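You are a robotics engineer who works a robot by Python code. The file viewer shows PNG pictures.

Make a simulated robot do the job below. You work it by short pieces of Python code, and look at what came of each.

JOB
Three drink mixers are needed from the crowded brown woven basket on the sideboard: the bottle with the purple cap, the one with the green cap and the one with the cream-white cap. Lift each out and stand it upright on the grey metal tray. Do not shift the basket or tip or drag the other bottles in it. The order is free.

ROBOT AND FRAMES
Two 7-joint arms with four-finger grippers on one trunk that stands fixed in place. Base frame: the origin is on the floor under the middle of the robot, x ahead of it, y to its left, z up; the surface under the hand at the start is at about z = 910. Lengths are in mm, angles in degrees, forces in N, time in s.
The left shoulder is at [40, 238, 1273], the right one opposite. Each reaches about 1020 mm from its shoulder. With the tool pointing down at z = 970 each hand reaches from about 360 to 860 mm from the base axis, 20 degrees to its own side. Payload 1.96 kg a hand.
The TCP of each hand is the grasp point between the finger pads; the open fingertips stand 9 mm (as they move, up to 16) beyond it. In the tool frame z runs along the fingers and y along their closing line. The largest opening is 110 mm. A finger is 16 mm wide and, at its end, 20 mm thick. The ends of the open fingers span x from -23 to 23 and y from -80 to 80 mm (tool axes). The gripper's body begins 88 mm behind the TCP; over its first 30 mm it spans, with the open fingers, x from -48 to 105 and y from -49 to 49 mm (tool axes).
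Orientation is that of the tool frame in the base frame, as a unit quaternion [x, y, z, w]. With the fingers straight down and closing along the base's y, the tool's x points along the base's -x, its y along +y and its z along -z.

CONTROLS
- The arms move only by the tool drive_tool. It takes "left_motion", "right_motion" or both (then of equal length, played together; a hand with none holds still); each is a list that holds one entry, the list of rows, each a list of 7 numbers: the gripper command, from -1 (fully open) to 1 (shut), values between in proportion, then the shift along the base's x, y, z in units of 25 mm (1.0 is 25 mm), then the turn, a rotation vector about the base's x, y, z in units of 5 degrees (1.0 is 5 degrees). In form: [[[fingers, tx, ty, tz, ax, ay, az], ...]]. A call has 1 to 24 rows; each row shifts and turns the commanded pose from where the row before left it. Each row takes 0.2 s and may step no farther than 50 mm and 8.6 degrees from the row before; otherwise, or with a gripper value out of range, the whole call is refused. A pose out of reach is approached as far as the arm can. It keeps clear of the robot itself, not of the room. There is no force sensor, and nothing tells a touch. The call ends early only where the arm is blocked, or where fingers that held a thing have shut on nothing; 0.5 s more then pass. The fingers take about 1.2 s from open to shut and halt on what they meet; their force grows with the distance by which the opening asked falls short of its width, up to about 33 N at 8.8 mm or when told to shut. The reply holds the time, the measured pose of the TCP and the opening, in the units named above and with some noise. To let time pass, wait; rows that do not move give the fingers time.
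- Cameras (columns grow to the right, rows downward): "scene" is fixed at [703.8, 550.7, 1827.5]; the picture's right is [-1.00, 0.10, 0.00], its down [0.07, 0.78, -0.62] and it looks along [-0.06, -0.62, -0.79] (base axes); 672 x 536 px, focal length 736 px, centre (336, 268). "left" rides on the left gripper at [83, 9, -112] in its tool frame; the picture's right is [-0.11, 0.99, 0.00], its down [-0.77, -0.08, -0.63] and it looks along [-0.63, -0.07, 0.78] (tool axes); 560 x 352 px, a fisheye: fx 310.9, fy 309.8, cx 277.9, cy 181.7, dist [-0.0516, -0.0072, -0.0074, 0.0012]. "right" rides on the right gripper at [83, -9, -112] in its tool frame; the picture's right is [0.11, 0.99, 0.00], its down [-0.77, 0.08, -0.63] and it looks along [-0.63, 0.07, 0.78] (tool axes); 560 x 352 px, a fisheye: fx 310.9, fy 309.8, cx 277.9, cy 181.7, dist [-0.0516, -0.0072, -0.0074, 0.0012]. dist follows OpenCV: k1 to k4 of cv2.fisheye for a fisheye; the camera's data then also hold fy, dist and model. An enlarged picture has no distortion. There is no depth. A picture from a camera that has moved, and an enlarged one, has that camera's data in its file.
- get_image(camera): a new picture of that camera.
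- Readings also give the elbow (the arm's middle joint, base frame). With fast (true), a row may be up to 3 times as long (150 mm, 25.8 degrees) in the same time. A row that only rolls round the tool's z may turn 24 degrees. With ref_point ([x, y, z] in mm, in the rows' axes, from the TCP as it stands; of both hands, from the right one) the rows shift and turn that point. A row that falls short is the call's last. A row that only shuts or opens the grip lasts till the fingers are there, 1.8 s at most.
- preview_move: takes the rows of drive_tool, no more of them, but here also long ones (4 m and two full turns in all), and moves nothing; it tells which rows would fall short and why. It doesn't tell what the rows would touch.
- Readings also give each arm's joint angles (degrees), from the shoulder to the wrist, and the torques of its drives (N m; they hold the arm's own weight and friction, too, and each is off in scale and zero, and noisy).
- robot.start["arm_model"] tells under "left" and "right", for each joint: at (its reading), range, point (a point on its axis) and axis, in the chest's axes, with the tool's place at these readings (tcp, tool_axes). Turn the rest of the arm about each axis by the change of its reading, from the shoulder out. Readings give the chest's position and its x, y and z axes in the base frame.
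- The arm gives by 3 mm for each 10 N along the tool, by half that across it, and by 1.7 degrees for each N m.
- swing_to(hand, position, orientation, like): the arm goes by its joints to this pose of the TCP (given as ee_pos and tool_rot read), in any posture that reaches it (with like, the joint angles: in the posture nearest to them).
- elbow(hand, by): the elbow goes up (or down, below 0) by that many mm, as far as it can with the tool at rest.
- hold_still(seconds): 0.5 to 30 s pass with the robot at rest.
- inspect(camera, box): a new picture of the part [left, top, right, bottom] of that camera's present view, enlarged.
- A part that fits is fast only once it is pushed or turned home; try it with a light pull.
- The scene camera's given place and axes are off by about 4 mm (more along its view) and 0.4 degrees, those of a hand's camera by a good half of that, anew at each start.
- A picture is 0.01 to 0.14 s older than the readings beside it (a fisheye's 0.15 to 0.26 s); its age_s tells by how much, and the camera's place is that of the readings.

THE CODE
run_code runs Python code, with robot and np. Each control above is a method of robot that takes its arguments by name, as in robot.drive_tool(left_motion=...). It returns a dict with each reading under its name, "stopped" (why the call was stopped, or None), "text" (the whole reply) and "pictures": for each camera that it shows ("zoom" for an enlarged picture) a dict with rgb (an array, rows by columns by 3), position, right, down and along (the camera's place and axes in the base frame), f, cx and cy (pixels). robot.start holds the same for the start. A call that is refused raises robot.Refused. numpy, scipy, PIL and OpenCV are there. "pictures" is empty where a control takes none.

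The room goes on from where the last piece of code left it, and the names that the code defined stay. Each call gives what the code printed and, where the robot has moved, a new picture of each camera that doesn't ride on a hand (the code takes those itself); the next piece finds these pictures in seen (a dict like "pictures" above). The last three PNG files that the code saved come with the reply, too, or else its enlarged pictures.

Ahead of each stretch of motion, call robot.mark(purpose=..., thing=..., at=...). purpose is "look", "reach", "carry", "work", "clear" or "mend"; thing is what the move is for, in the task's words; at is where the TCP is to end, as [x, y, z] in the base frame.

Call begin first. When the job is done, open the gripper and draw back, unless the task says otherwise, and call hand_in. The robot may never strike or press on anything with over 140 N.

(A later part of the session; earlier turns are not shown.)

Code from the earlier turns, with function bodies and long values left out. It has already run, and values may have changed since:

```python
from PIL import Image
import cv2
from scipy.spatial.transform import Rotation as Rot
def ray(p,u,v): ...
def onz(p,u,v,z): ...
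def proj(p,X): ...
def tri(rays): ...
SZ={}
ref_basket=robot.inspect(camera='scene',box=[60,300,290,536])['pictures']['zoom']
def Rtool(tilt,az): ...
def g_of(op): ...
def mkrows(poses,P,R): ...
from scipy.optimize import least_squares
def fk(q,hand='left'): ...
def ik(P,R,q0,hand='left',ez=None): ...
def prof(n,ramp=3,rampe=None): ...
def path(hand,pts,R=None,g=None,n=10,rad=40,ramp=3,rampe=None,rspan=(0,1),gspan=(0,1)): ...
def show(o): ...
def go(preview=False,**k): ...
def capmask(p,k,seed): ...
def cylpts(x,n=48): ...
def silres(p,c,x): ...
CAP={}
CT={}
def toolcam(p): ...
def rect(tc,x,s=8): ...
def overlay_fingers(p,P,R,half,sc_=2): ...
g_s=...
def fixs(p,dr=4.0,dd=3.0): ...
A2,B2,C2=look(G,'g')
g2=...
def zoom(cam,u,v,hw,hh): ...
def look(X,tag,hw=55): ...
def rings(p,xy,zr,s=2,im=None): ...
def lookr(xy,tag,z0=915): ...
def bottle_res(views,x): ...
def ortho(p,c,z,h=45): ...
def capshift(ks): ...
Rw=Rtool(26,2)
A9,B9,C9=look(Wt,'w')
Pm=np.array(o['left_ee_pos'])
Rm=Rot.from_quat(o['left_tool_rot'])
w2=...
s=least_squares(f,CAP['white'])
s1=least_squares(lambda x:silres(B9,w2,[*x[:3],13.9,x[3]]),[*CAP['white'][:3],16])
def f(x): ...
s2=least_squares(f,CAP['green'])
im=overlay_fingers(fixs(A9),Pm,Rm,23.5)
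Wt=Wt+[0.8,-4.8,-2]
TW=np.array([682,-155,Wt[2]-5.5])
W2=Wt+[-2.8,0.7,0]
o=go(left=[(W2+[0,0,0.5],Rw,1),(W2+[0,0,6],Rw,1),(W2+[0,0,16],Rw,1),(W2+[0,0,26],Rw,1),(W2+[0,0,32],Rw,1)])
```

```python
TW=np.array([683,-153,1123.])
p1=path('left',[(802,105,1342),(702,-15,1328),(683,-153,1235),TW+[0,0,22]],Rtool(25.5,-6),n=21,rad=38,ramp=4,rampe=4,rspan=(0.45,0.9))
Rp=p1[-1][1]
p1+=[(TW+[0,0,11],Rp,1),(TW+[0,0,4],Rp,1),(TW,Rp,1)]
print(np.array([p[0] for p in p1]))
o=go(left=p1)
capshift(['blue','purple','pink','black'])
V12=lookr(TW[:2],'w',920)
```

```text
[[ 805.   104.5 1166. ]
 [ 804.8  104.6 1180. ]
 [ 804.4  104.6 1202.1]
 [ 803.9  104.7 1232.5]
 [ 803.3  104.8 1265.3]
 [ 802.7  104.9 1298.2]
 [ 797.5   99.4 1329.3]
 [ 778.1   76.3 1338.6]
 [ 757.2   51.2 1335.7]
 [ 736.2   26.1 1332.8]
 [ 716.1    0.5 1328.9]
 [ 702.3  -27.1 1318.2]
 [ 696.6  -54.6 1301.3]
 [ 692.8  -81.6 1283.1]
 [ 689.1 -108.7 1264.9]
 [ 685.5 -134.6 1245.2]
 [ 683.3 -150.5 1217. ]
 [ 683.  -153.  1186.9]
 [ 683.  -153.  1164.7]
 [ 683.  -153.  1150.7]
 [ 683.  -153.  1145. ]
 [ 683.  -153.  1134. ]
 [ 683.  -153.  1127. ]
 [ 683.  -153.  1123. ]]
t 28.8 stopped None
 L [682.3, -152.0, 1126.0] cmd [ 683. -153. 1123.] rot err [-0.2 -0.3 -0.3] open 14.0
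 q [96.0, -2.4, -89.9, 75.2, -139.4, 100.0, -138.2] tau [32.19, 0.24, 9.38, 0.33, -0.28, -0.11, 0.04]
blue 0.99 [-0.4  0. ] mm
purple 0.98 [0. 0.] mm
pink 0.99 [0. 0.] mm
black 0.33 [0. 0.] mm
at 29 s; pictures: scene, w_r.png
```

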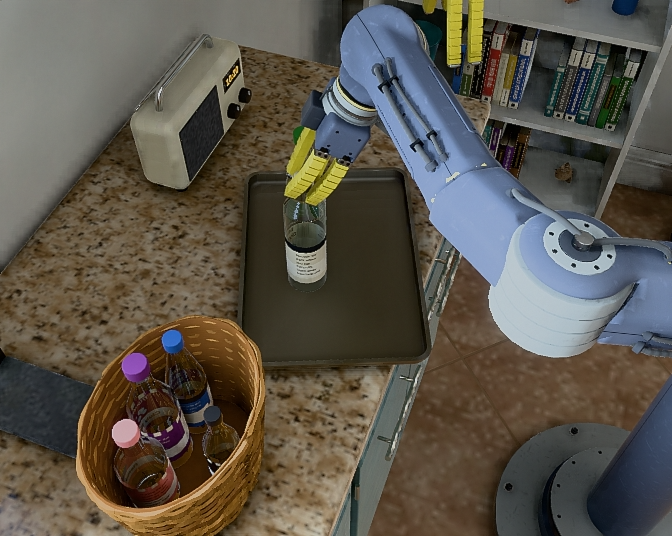

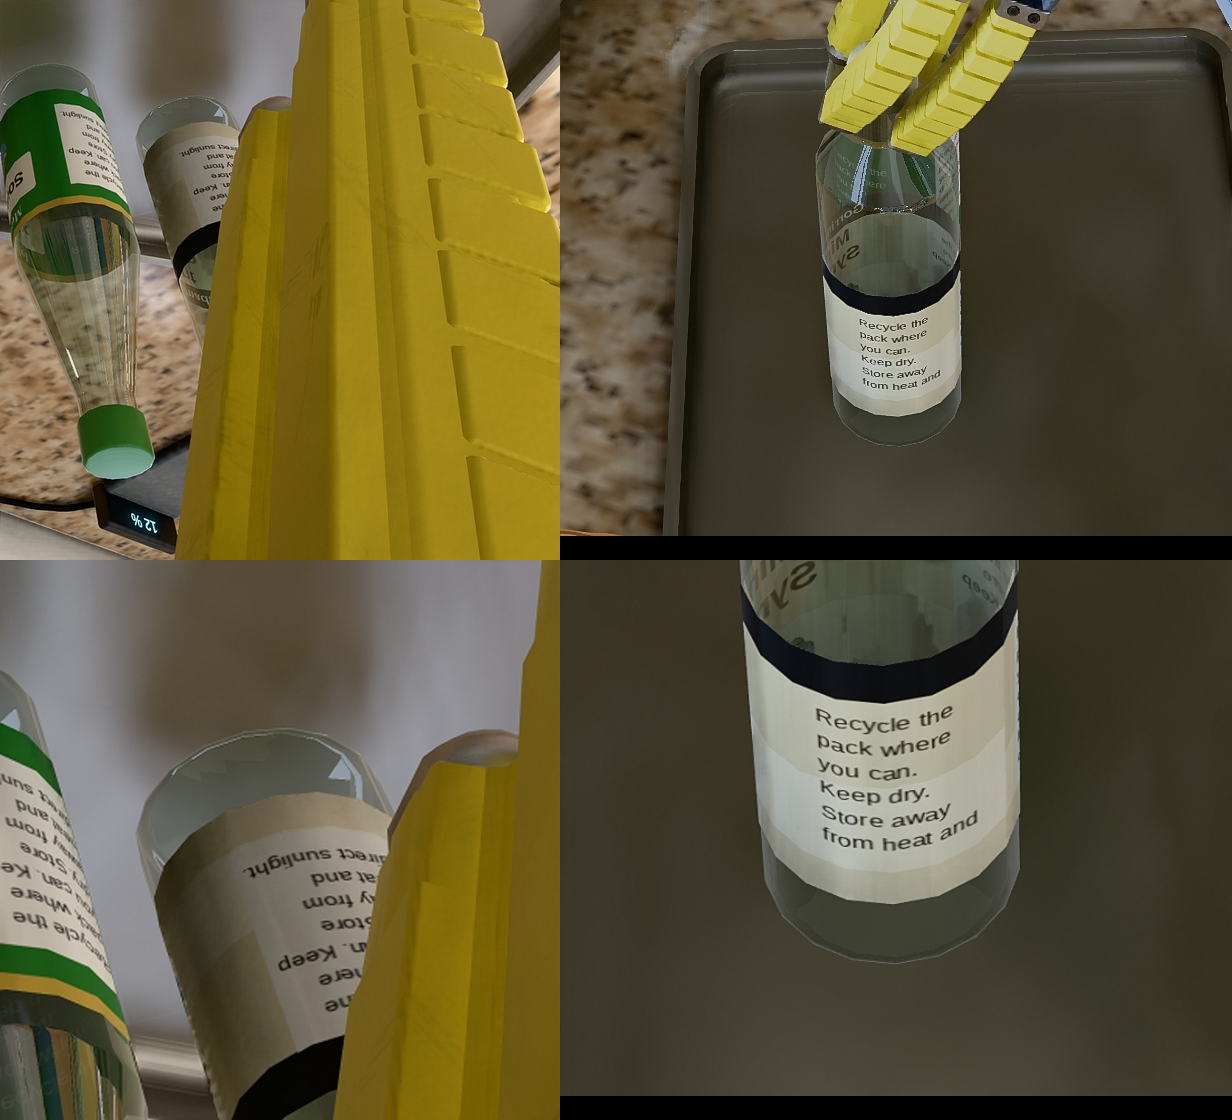

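```python
robot.mark(purpose='clear',thing='bottle with the cream-white cap',at=[662,-151,1182])
P=np.array([683.5,-153,1124.])
o=go(left=[(P,Rp,g_of(8)),(P,Rp,g_of(24)),(P,Rp,g_of(47))])
A13,B13,C13=look(TW-[0,0,70],'w',hw=90)
p2=np.array([(984,417),(955,420),(938,427),(933,438),(934,488),(942,498),(962,504),(986,506),(1010,502),(1028,495),(1035,485),(1032,436),(1026,426),(1008,420)],float)-(672,0)
def f(x): return np.r_[silres(B9,p2,x),0.4*silres(fixs(SZ['purple']),CT['purple'][0][1],x)]
s=least_squares(f,CAP['purple']);print('purple',s.x,np.std(s.fun))
Pt=np.array([885,115,1128.])
for t,az in [(31,12),(33,10),(33,15),(34,12),(35,15)]:
    Ru=Rtool(t,az)
    print(t,az,ik(Pt+[0,0,190],Ru,np.array([110,3,-90,35,-135,100,-165.])))
    go(preview=True,left=[((662,-151,1195),Rp,0),(Pt+[-40,-10,80],Ru,0),(Pt,Ru,0)]+[(Pt+[0,0,h],Ru,0) for h in (40,80,120,160,190)]+[(Pt+[-15,3,212],Ru,0)])
```

```text
t 30.3 stopped None
 L [682.6, -152.4, 1123.1] cmd [ 683.5 -153.  1124. ] rot err [-0.1 -0.1 -0.1] open 47.6
 q [95.9, -2.4, -90.0, 75.0, -139.2, 100.0, -138.2] tau [33.99, 0.77, 10.49, -0.29, -0.61, -0.37, 0.01]
purple [ 886.   115.4 1135.7   13.8   15.8] 0.3424970012877125
31 12 (array([ 110. ,   -0.3,  -99.6,   24.4, -119.9,   94.8, -172. ]), np.float64(0.028634834986743313), array([ 457.5,  202.2, 1419.4]))
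every row is in reach
33 10 (array([ 107.6,    3.4,  -88.2,   32.3, -132.9,   96.6, -170.4]), np.float64(0.0007402040230277632), array([ 462.4,  230.5, 1408.7]))
every row is in reach
33 15 (array([ 107.9,    1.2,  -89.5,   28.9, -134.3,   98. , -167.5]), np.float64(0.0012189558009577128), array([ 461.4,  213.2, 1409.9]))
every row is in reach
34 12 (array([ 107.6,    3.6,  -88.8,   33.8, -134.2,   96.6, -167.2]), np.float64(0.00027376843246094946), array([ 462.5,  232.3, 1408.6]))
every row is in reach
35 15 (array([ 107.7,    3.3,  -89.7,   34.3, -135.7,   97. , -163.6]), np.float64(0.0001448104192805348), array([ 462.4,  229.6, 1408.8]))
every row is in reach
at 30 s; pictures: scene, w_z.png, w_l.png
```

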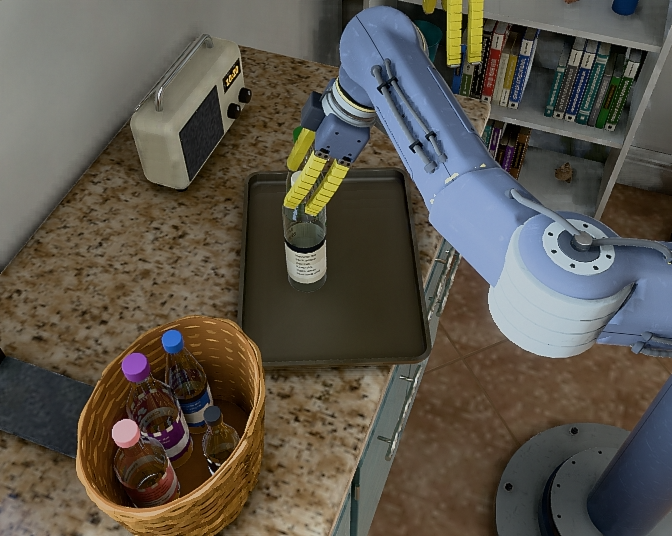

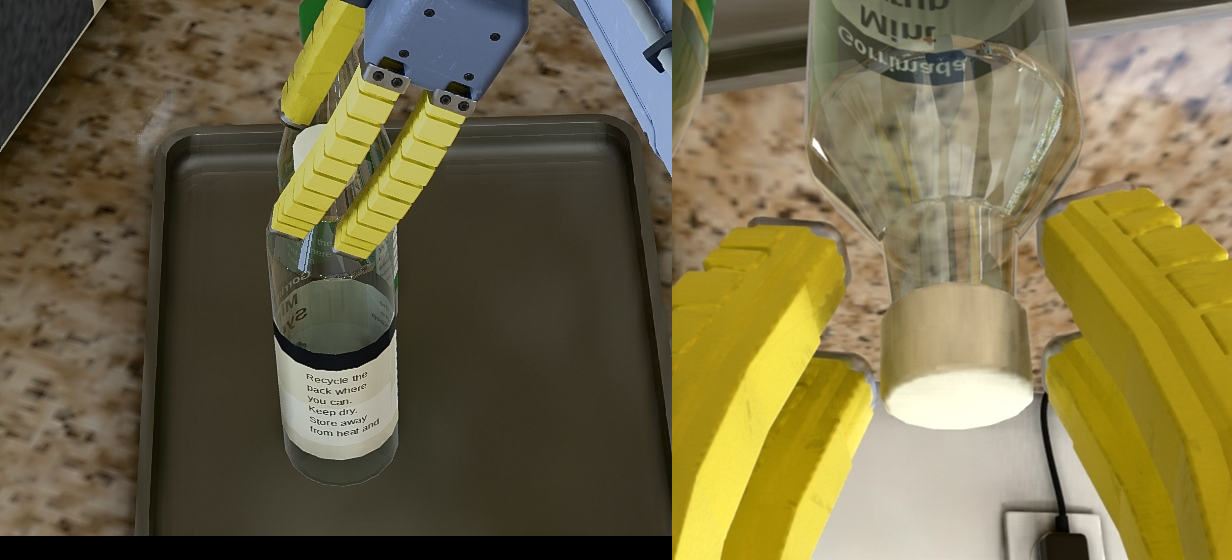

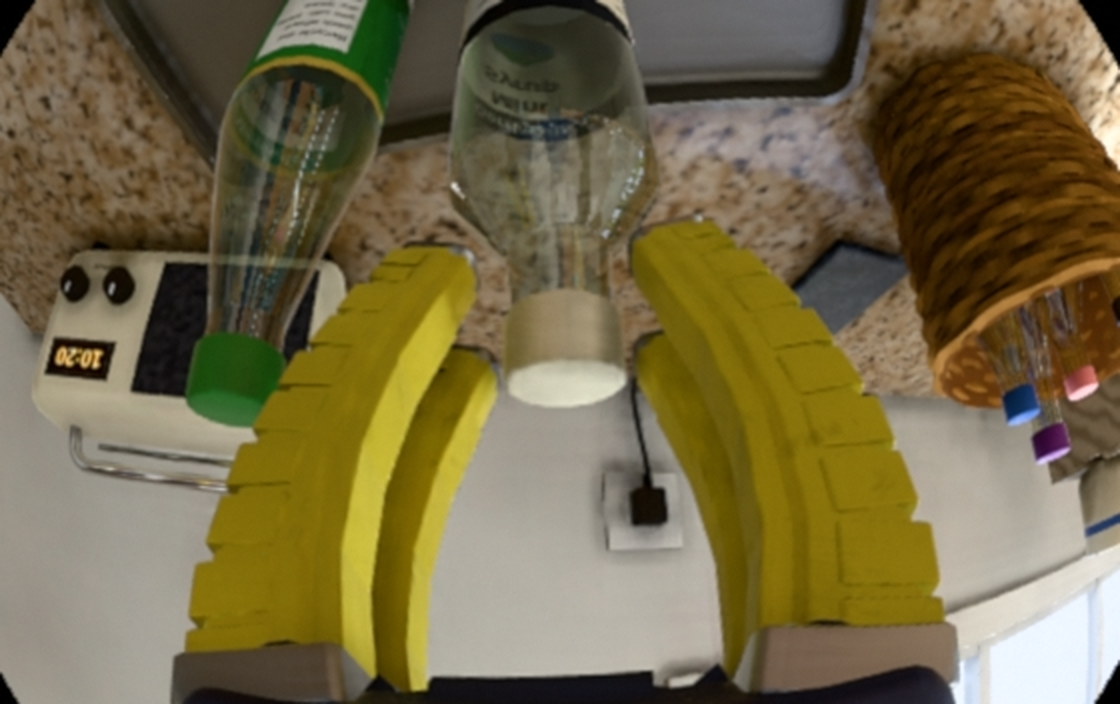

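```python
Ru=Rtool(33,15); Pt=np.array([885,114.2,1127.])
o=go(left=path('left',[(664,-151,1182)],n=3,ramp=2,rampe=1.2))
robot.mark(purpose='reach',thing='bottle with the purple cap',at=Pt.tolist())
pl=path('left',[Pt+[-32,-8.5,90],Pt],Ru,n=16,rad=42,ramp=2,rampe=8,rspan=(0,0.7))
o=go(left=pl)
import time; time.sleep(0.3)
A14,B14,C14=look(Pt,'p')
Pm=np.array(o['left_ee_pos']);Rm=Rot.from_quat(o['left_tool_rot'])
try:
    c=capmask(B14,'purple',proj(B14,Pt))
    def f(x): return np.r_[silres(B14,c,x),silres(fixs(SZ['purple']),CT['purple'][0][1],x)]
    s=least_squares(f,CAP['purple'],loss='soft_l1');print('purple',s.x,np.std(s.fun), Rm.inv().apply(s.x[:3]-[0,0,7.7]-Pm),toolcam(B14)['position'])
except Exception as e: print(e)
```

```text
t 31.4 stopped None
 L [661.8, -151.3, 1181.3] cmd [ 664. -151. 1182.] rot err [-0.3 -0.1 -0.2] open 47.6
 q [101.6, -1.7, -89.0, 77.7, -135.7, 103.5, -138.4] tau [32.38, 2.25, 10.24, -1.22, -0.54, -0.33, -0.06]
t 34.8 stopped None
 L [886.4, 116.0, 1126.8] cmd [ 885.   114.2 1127. ] rot err [-0.1 -0.1  0.1] open 47.6
 q [95.2, 9.2, -94.3, 48.8, -136.4, 85.7, -146.2] tau [39.45, -0.27, 8.07, -0.05, -0.66, -0.57, 0.01]
at 35 s; pictures: scene, p_z.png, p_l.png
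```

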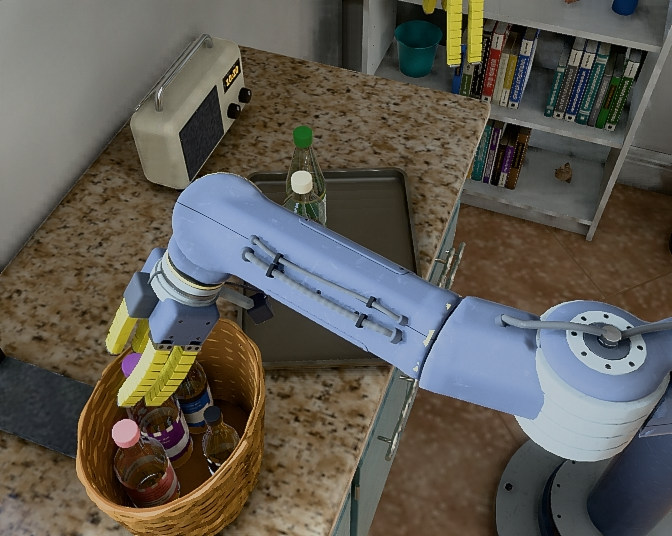

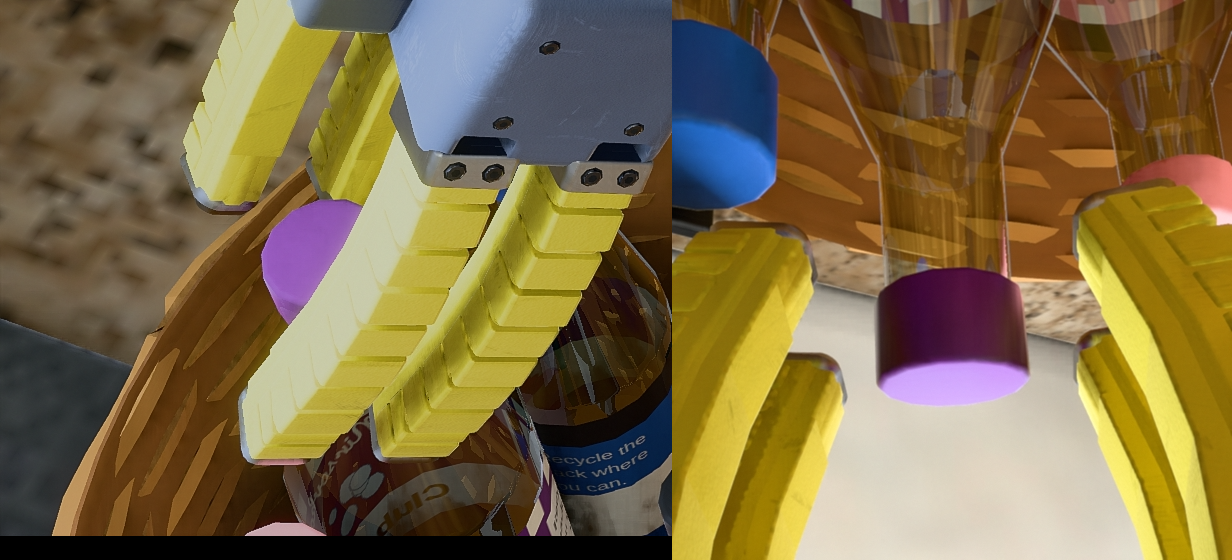

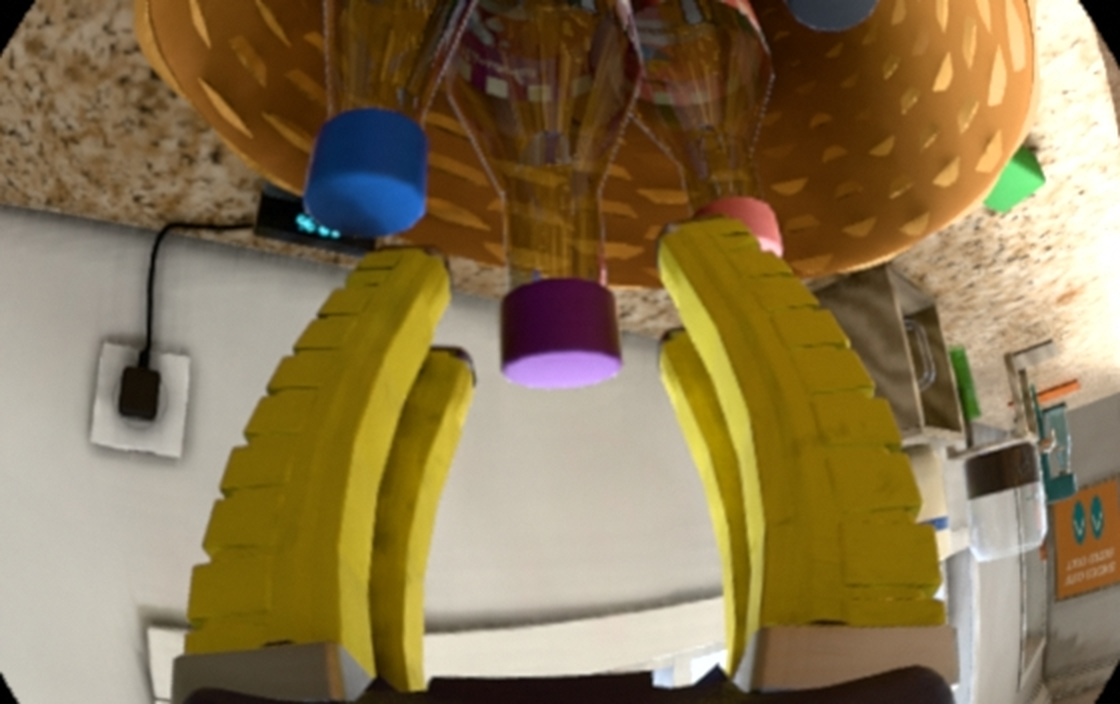

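```python
Pt=Pt+[-0.5,0,-1.3]
o=go(left=[(Pt,Ru,g_of(34)),(Pt,Ru,1.0)])
A15,B15,C15=look(Pt+[0.5,0,1.3],'p')
capshift(['pink','black'])
```

```text
t 35.9 stopped None
 L [884.4, 115.5, 1126.3] cmd [ 884.5  114.2 1125.7] rot err [-0.   0.2 -0. ] open 15.5
 q [95.2, 9.5, -94.4, 49.5, -136.4, 85.9, -145.9] tau [39.14, -0.61, 8.11, -0.42, -0.6, -0.51, -0.02]
pink 0.99 [0. 0.] mm
black 0.34 [0. 0.] mm
at 36 s; pictures: scene, p_z.png, p_l.png
```

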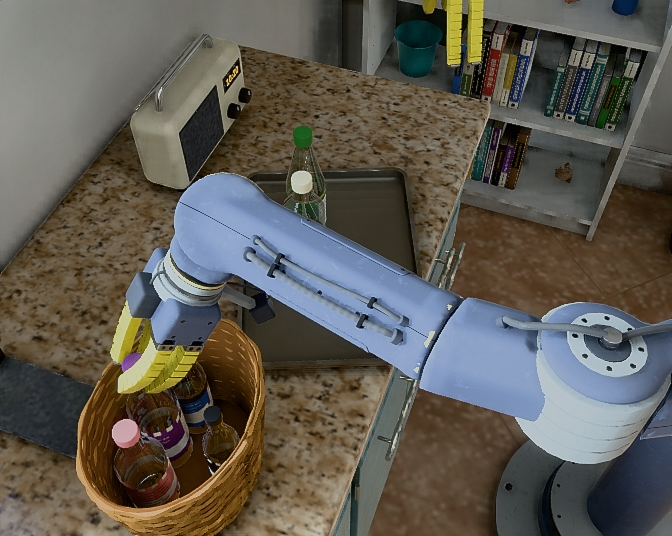

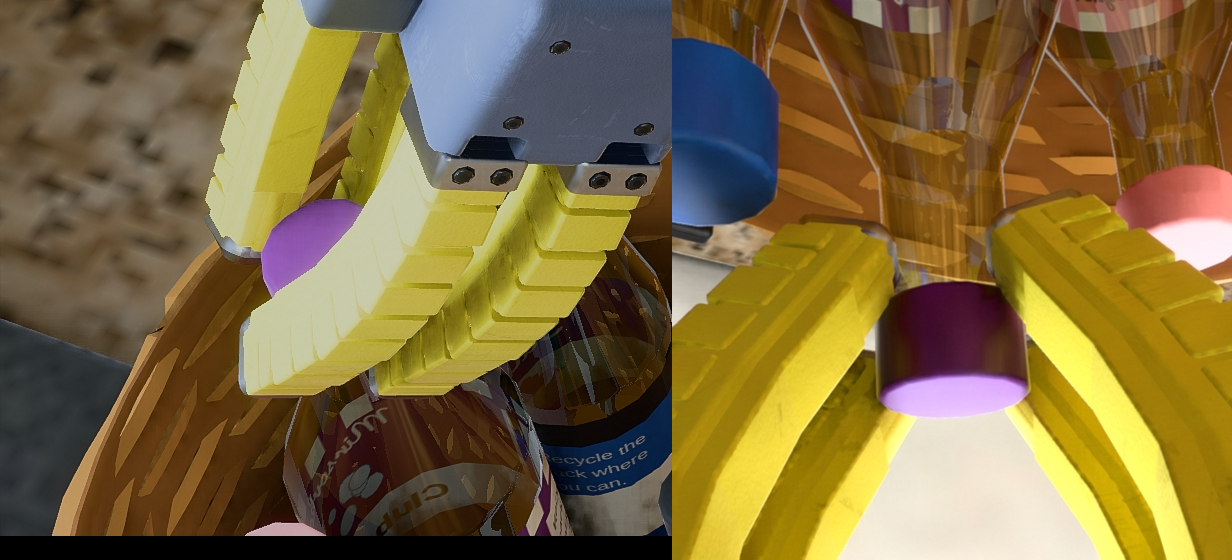

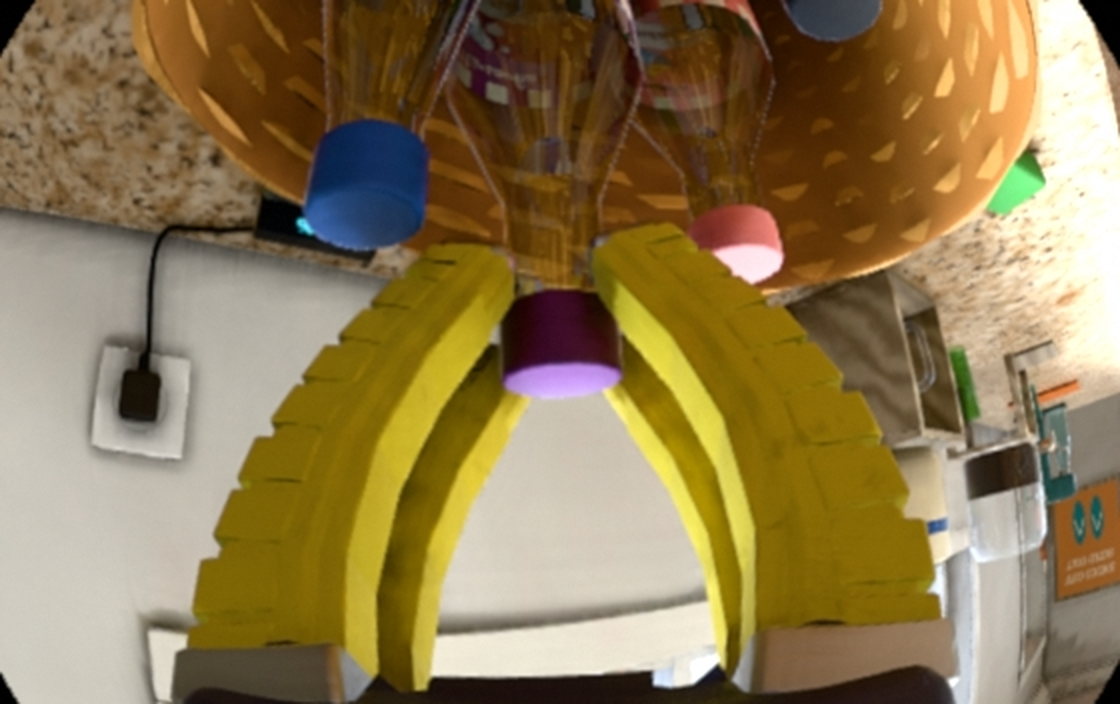

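```python
TP=np.array([688,-63,Pt[2]-5.0])
robot.mark(purpose='carry',thing='bottle with the purple cap',at=TP.tolist())
o=go(left=path('left',[Pt+[-1,0.3,32]],n=4,ramp=2.5,rampe=1.5))
capshift(['pink','black'])
A16,B16,C16=look(Pt,'p',hw=80)
p1=path('left',[Pt+[-2,1,200],(850,123,Pt[2]+226),(712,10,Pt[2]+205),(688,-63,Pt[2]+130),TP+[0,0,22]],Rtool(32,-3),n=21,rad=35,ramp=4,rampe=4,rspan=(0.45,0.85))
Rp=p1[-1][1]
p1+=[(TP+[0,0,11],Rp,1),(TP+[0,0,4],Rp,1),(TP,Rp,1)]
print(np.array([p[0] for p in p1])); go(preview=True,left=p1)
```

```text
t 37.1 stopped None
 L [882.7, 116.2, 1158.5] cmd [ 883.5  114.5 1157.7] rot err [-0.2  0.2 -0.1] open 15.1
 q [97.8, 9.4, -94.6, 49.3, -134.9, 87.8, -147.6] tau [43.94, 0.19, 8.79, -1.04, -1.52, -1.02, -0.01]
pink 0.91 [0. 0.] mm
black 0.32 [0. 0.] mm
[[ 883.5  114.5 1163.7]
 [ 883.4  114.6 1178.2]
 [ 883.2  114.7 1201.3]
 [ 883.1  114.8 1233. ]
 [ 882.8  115.  1267.2]
 [ 882.6  115.1 1301.4]
 [ 872.2  117.7 1333. ]
 [ 843.7  116.2 1349.3]
 [ 816.7   95.7 1346.6]
 [ 790.4   74.2 1342.6]
 [ 764.1   52.6 1338.6]
 [ 737.8   31.1 1334.6]
 [ 715.4    7.7 1324.4]
 [ 703.3  -16.4 1303.6]
 [ 695.7  -39.6 1279.7]
 [ 689.8  -57.6 1251.5]
 [ 688.   -63.  1218. ]
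 [ 688.   -63.  1186.3]
 [ 688.   -63.  1163.2]
 [ 688.   -63.  1148.7]
 [ 688.   -63.  1142.7]
 [ 688.   -63.  1131.7]
 [ 688.   -63.  1124.7]
 [ 688.   -63.  1120.7]]
every row is in reach
at 37 s; pictures: scene, p_z.png, p_l.png
```

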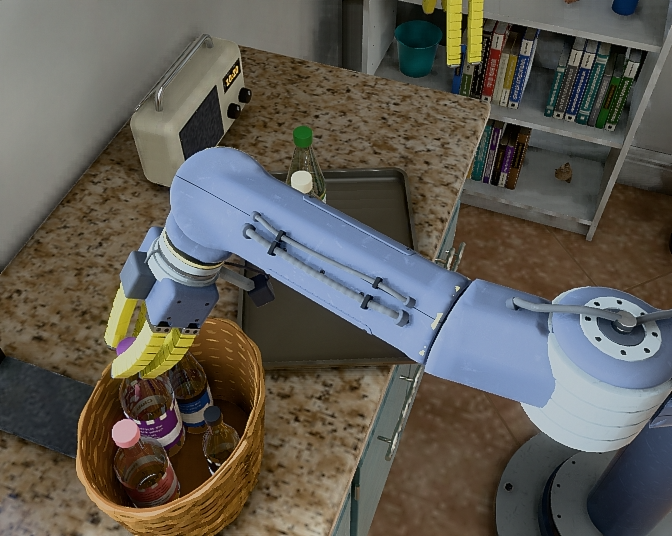

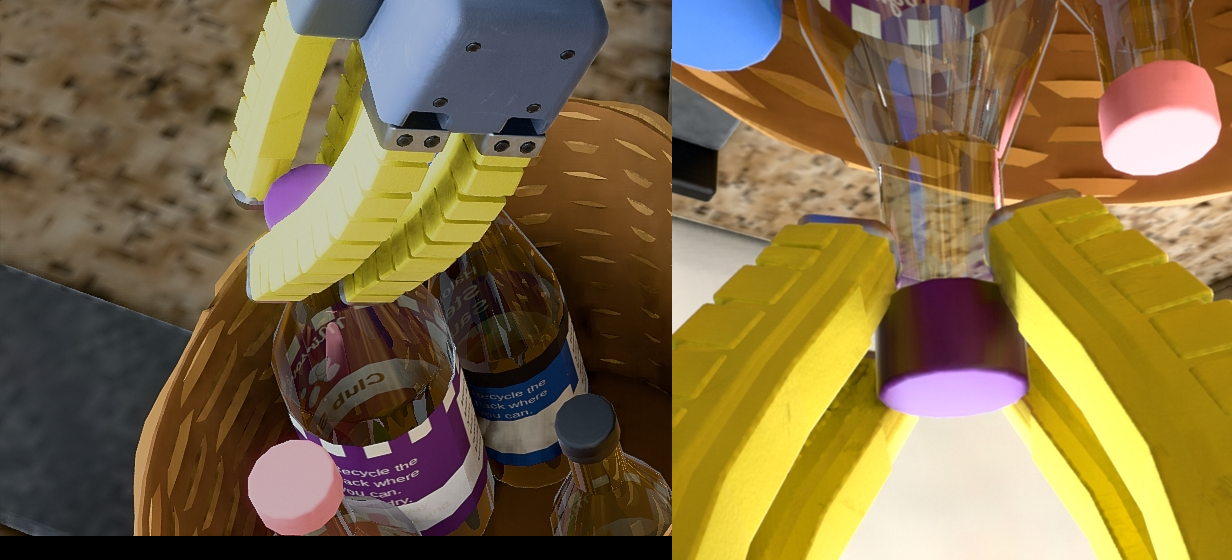

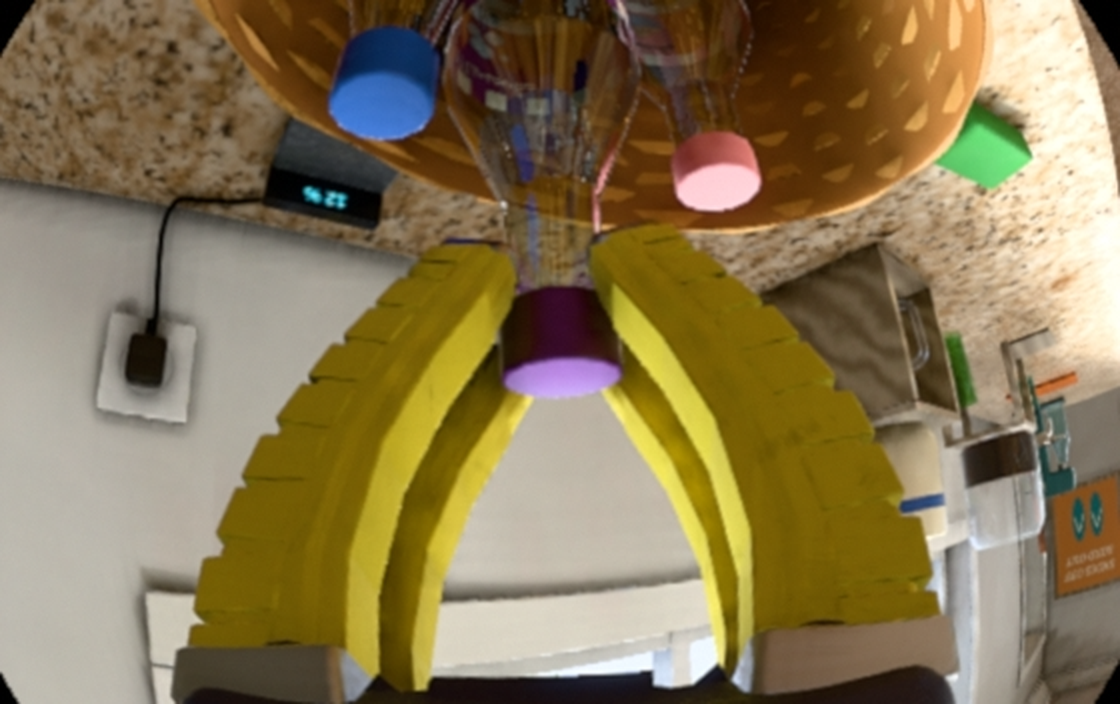

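```python
p1=path('left',[Pt+[-3,1,205],(850,125,Pt[2]+228),(712,12,Pt[2]+205),(688,-63,Pt[2]+130),TP+[0,0,14]],Rtool(31,-3),n=22,rad=33,ramp=4,rampe=5,rspan=(0.45,0.85))
Rp=p1[-1][1]
o=go(left=p1)
capshift(['blue','pink','black'])
A17,B17,C17=look(TP-[0,0,80],'p',hw=90)
Image.fromarray(rings(fixs(A17),(688,-62),[(1143,14),(1030,31),(930,30)])).save('ov.png')
```

```text
t 42.0 stopped None
 L [686.1, -59.7, 1134.5] cmd [ 688.   -63.  1134.7] rot err [0.1 0.1 0.2] open 14.7
 q [98.8, 9.3, -93.8, 89.8, -141.6, 97.9, -129.9] tau [37.26, 1.49, 13.01, -1.01, -1.29, -0.62, -0.01]
blue 0.98 [-0.4  0. ] mm
pink 0.96 [0. 0.] mm
black 0.3 [0. 0.] mm
at 42 s; pictures: scene, p_z.png, p_l.png, ov.png
```

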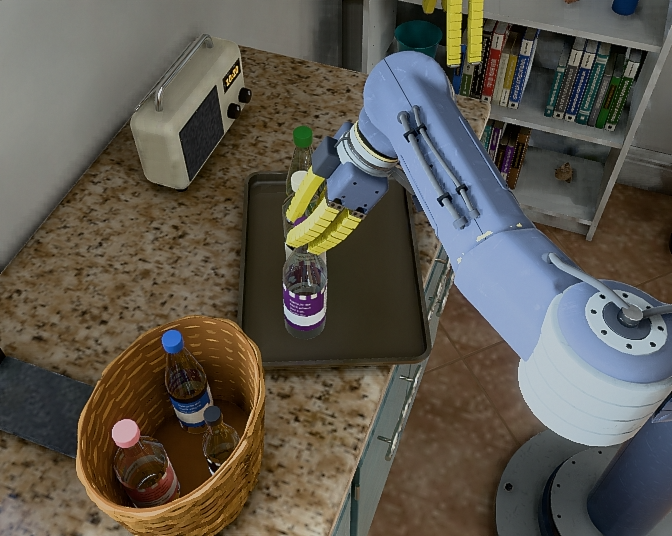

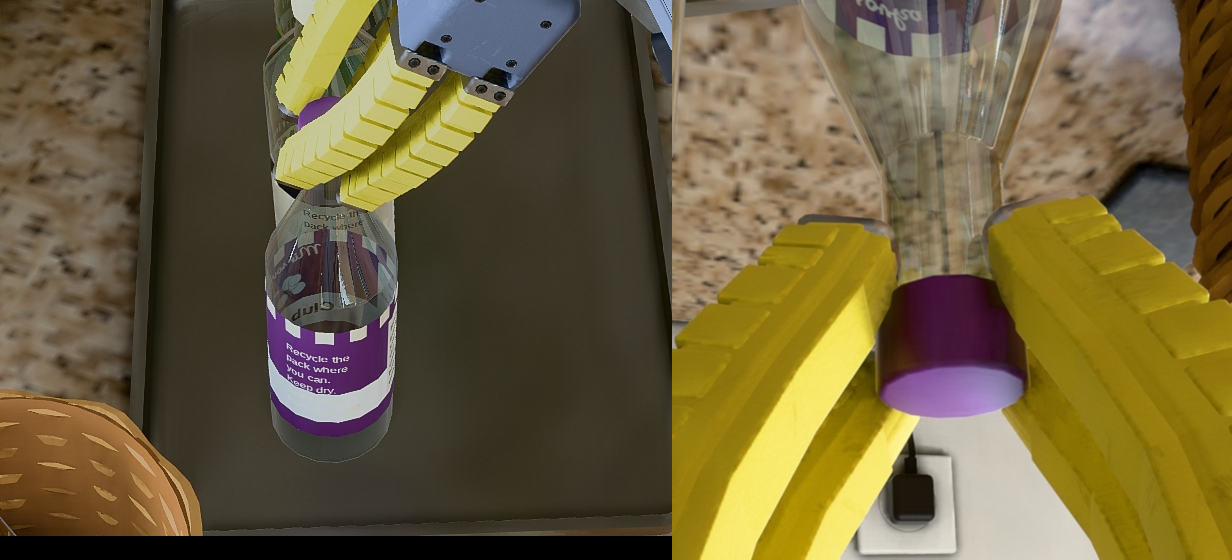

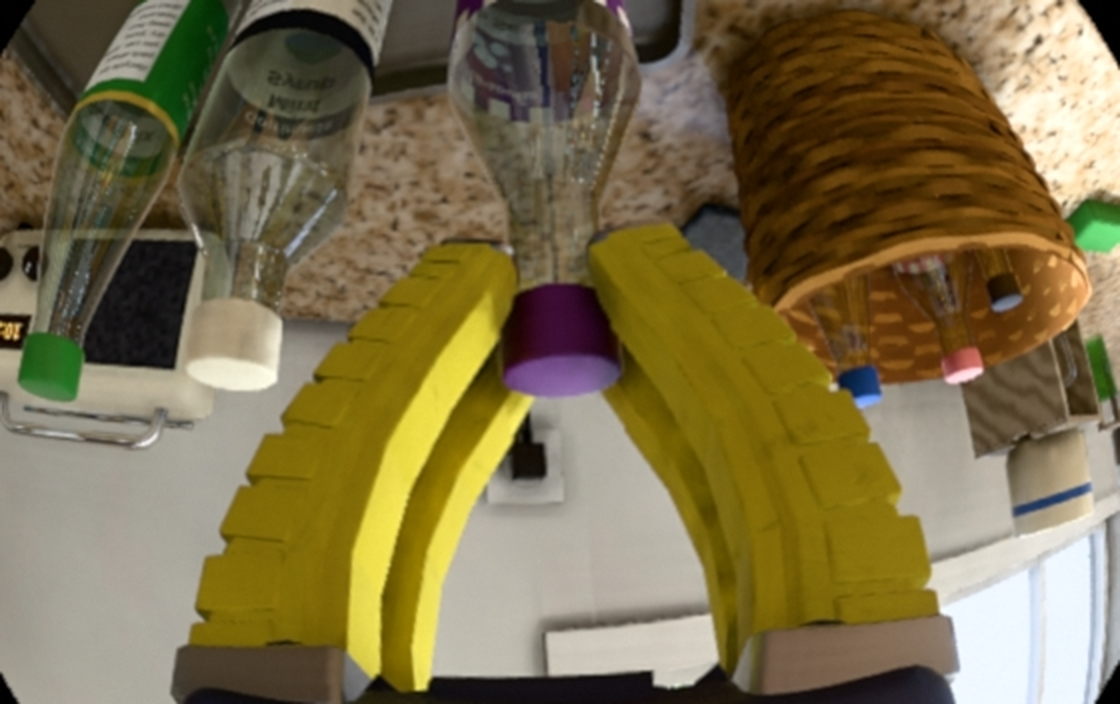

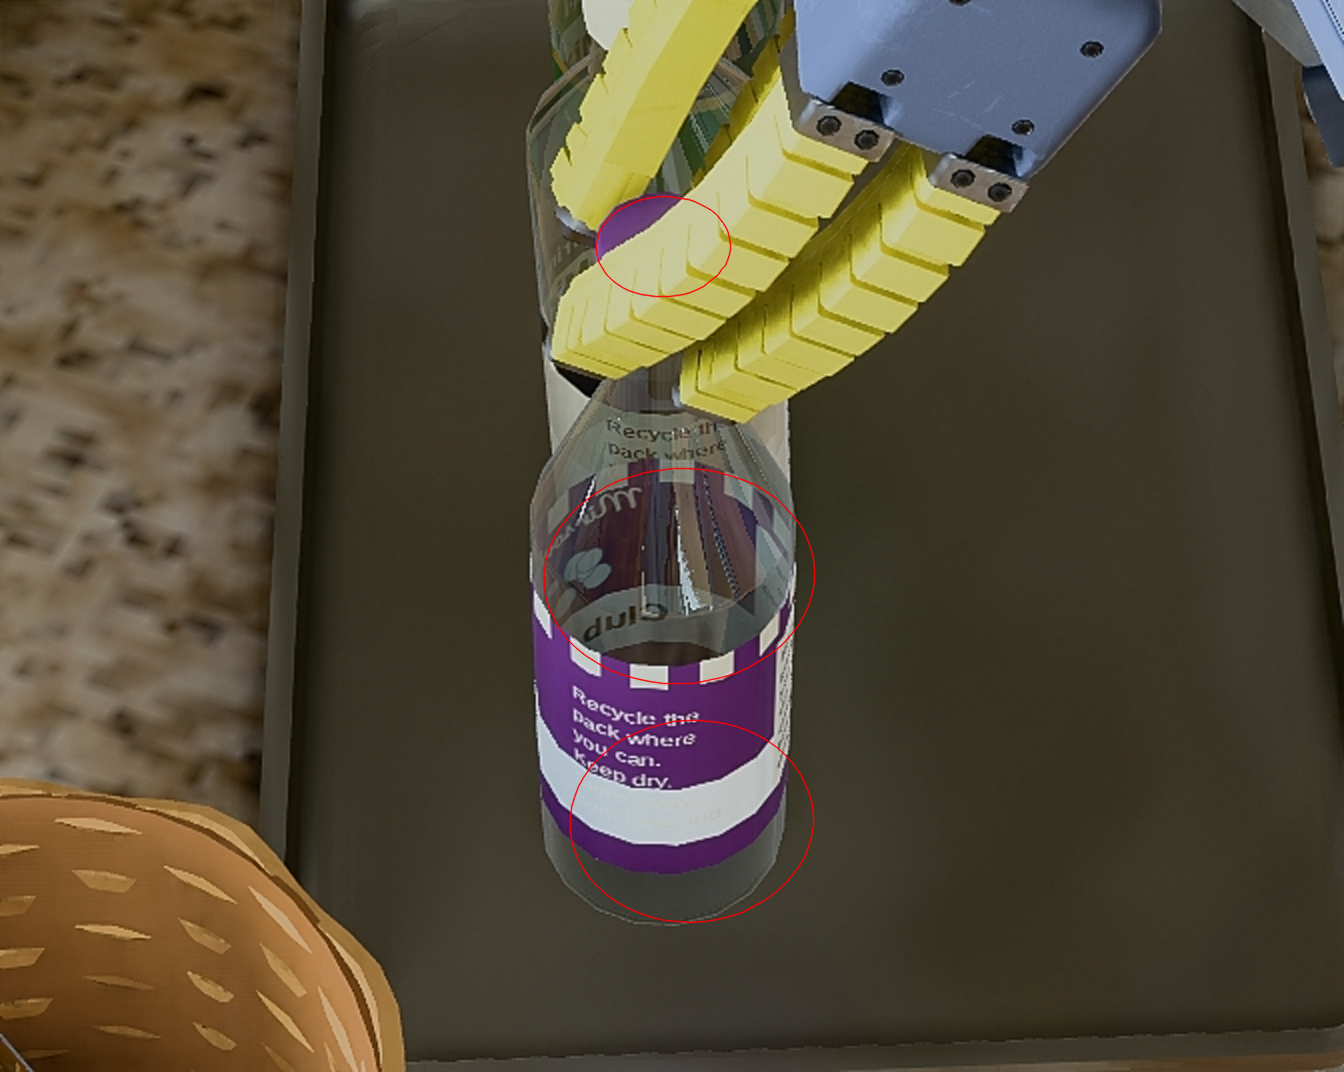

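```python
Rp=Rtool(28.8,-3); TP=np.array([688,-63,1121.3])
o=go(left=path('left',[TP],Rp,n=4,ramp=1.5,rampe=2,rspan=(0,0.55)))
A18,B18,C18=look(TP-[0,0,80.6],'p',hw=90)
Image.fromarray(rings(fixs(A18),(688,-62),[(1131,14),(1018,31),(918,30)])).save('ov.png')
```

```text
t 42.9 stopped None
 L [686.2, -62.1, 1125.4] cmd [ 688.   -63.  1121.3] rot err [ 0.1 -0.4  0.1] open 14.7
 q [98.2, 8.9, -93.9, 88.4, -140.3, 97.7, -130.8] tau [31.07, 0.76, 9.88, -0.22, -0.31, -0.29, 0.02]
at 43 s; pictures: scene, p_z.png, p_l.png, ov.png
```

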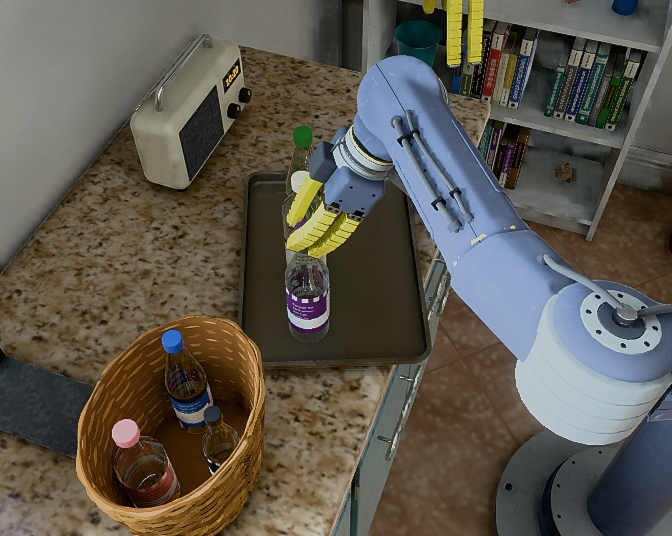

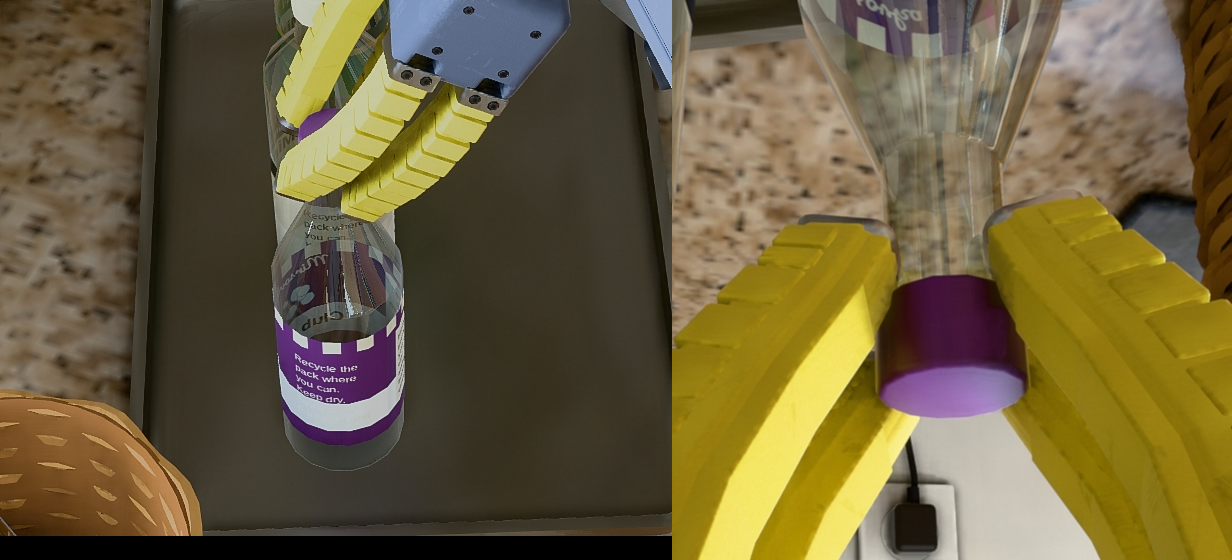

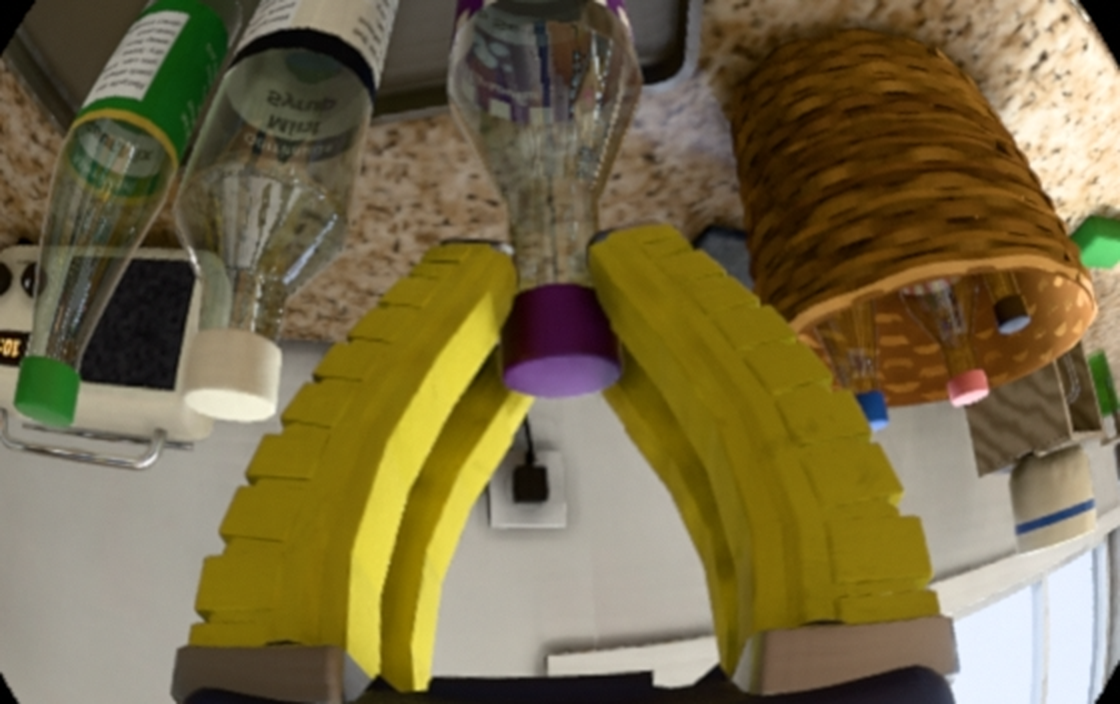

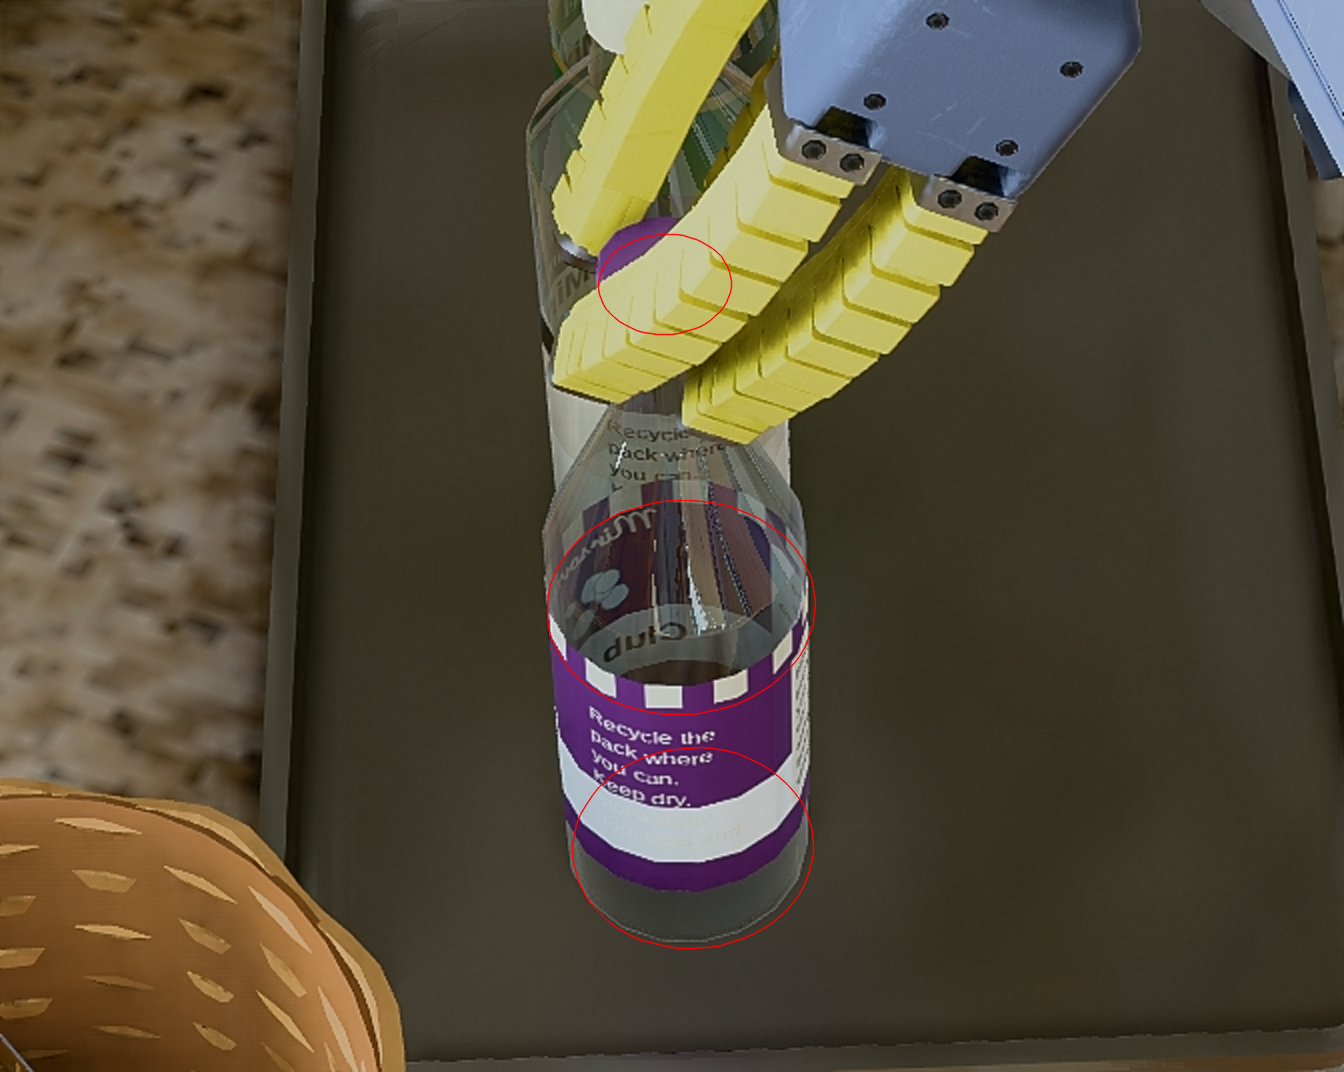

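```python
robot.mark(purpose='clear',thing='bottle with the purple cap',at=[560,20,1250])
P=np.array([688,-63,1123.5])
o=go(left=[(P,Rp,g_of(8)),(P,Rp,g_of(24)),(P,Rp,g_of(50))])
assert o['left_opening']>42
o=go(left=path('left',[(645,-61,1205),(560,20,1250)],g=-1,n=8,rad=30,ramp=3,gspan=(0.35,0.9)))
capshift(['blue','pink','black'])
fb=robot.inspect(camera='scene',box=[60,300,290,536])['pictures']['zoom']
for (x,y) in [(110,330),(440,30),(470,290),(200,450)]:
    m=cv2.matchTemplate(fb['rgb'][y-15:y+75,x-15:x+75],ref_basket['rgb'][y:y+60,x:x+60],cv2.TM_CCOEFF_NORMED);_,mx,_,loc=cv2.minMaxLoc(m);print('basket',round(mx,2),np.array(loc)-15)
ft=robot.inspect(camera='scene',box=[170,110,500,380])['pictures']['zoom']
Image.fromarray(np.hstack([fb['rgb'],ft['rgb']])).save('fin.png')
fl=robot.get_image(camera='left')['pictures']['left'];fr=robot.get_image(camera='right')['pictures']['right']
Image.fromarray(np.hstack([fl['rgb'],fr['rgb']])).save('fin2.png')
```

```text
t 44.4 stopped None
 L [686.6, -61.7, 1123.6] cmd [ 688.   -63.  1123.5] rot err [ 0.1 -0.2 -0.1] open 51.8
 q [98.1, 9.0, -93.9, 88.3, -140.1, 97.5, -130.9] tau [33.49, 0.31, 11.02, -0.65, -0.72, -0.35, 0.0]
t 46.4 stopped None
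 L [558.6, 22.2, 1249.0] cmd [ 560.   20. 1250.] rot err [-0.1  0.1 -0.1] open 110.2
 q [110.9, 21.8, -87.2, 113.7, -132.8, 111.1, -127.3] tau [28.76, -0.11, 10.26, -3.06, -0.67, -0.26, -0.03]
blue 0.98 [-0.4  0. ] mm
pink 0.96 [0. 0.] mm
black 0.3 [0. 0.] mm
basket 0.99 [0 0]
basket 1.0 [0 0]
basket 0.96 [0 0]
basket 1.0 [0 0]
at 46 s; pictures: scene, fin.png, fin2.png
```

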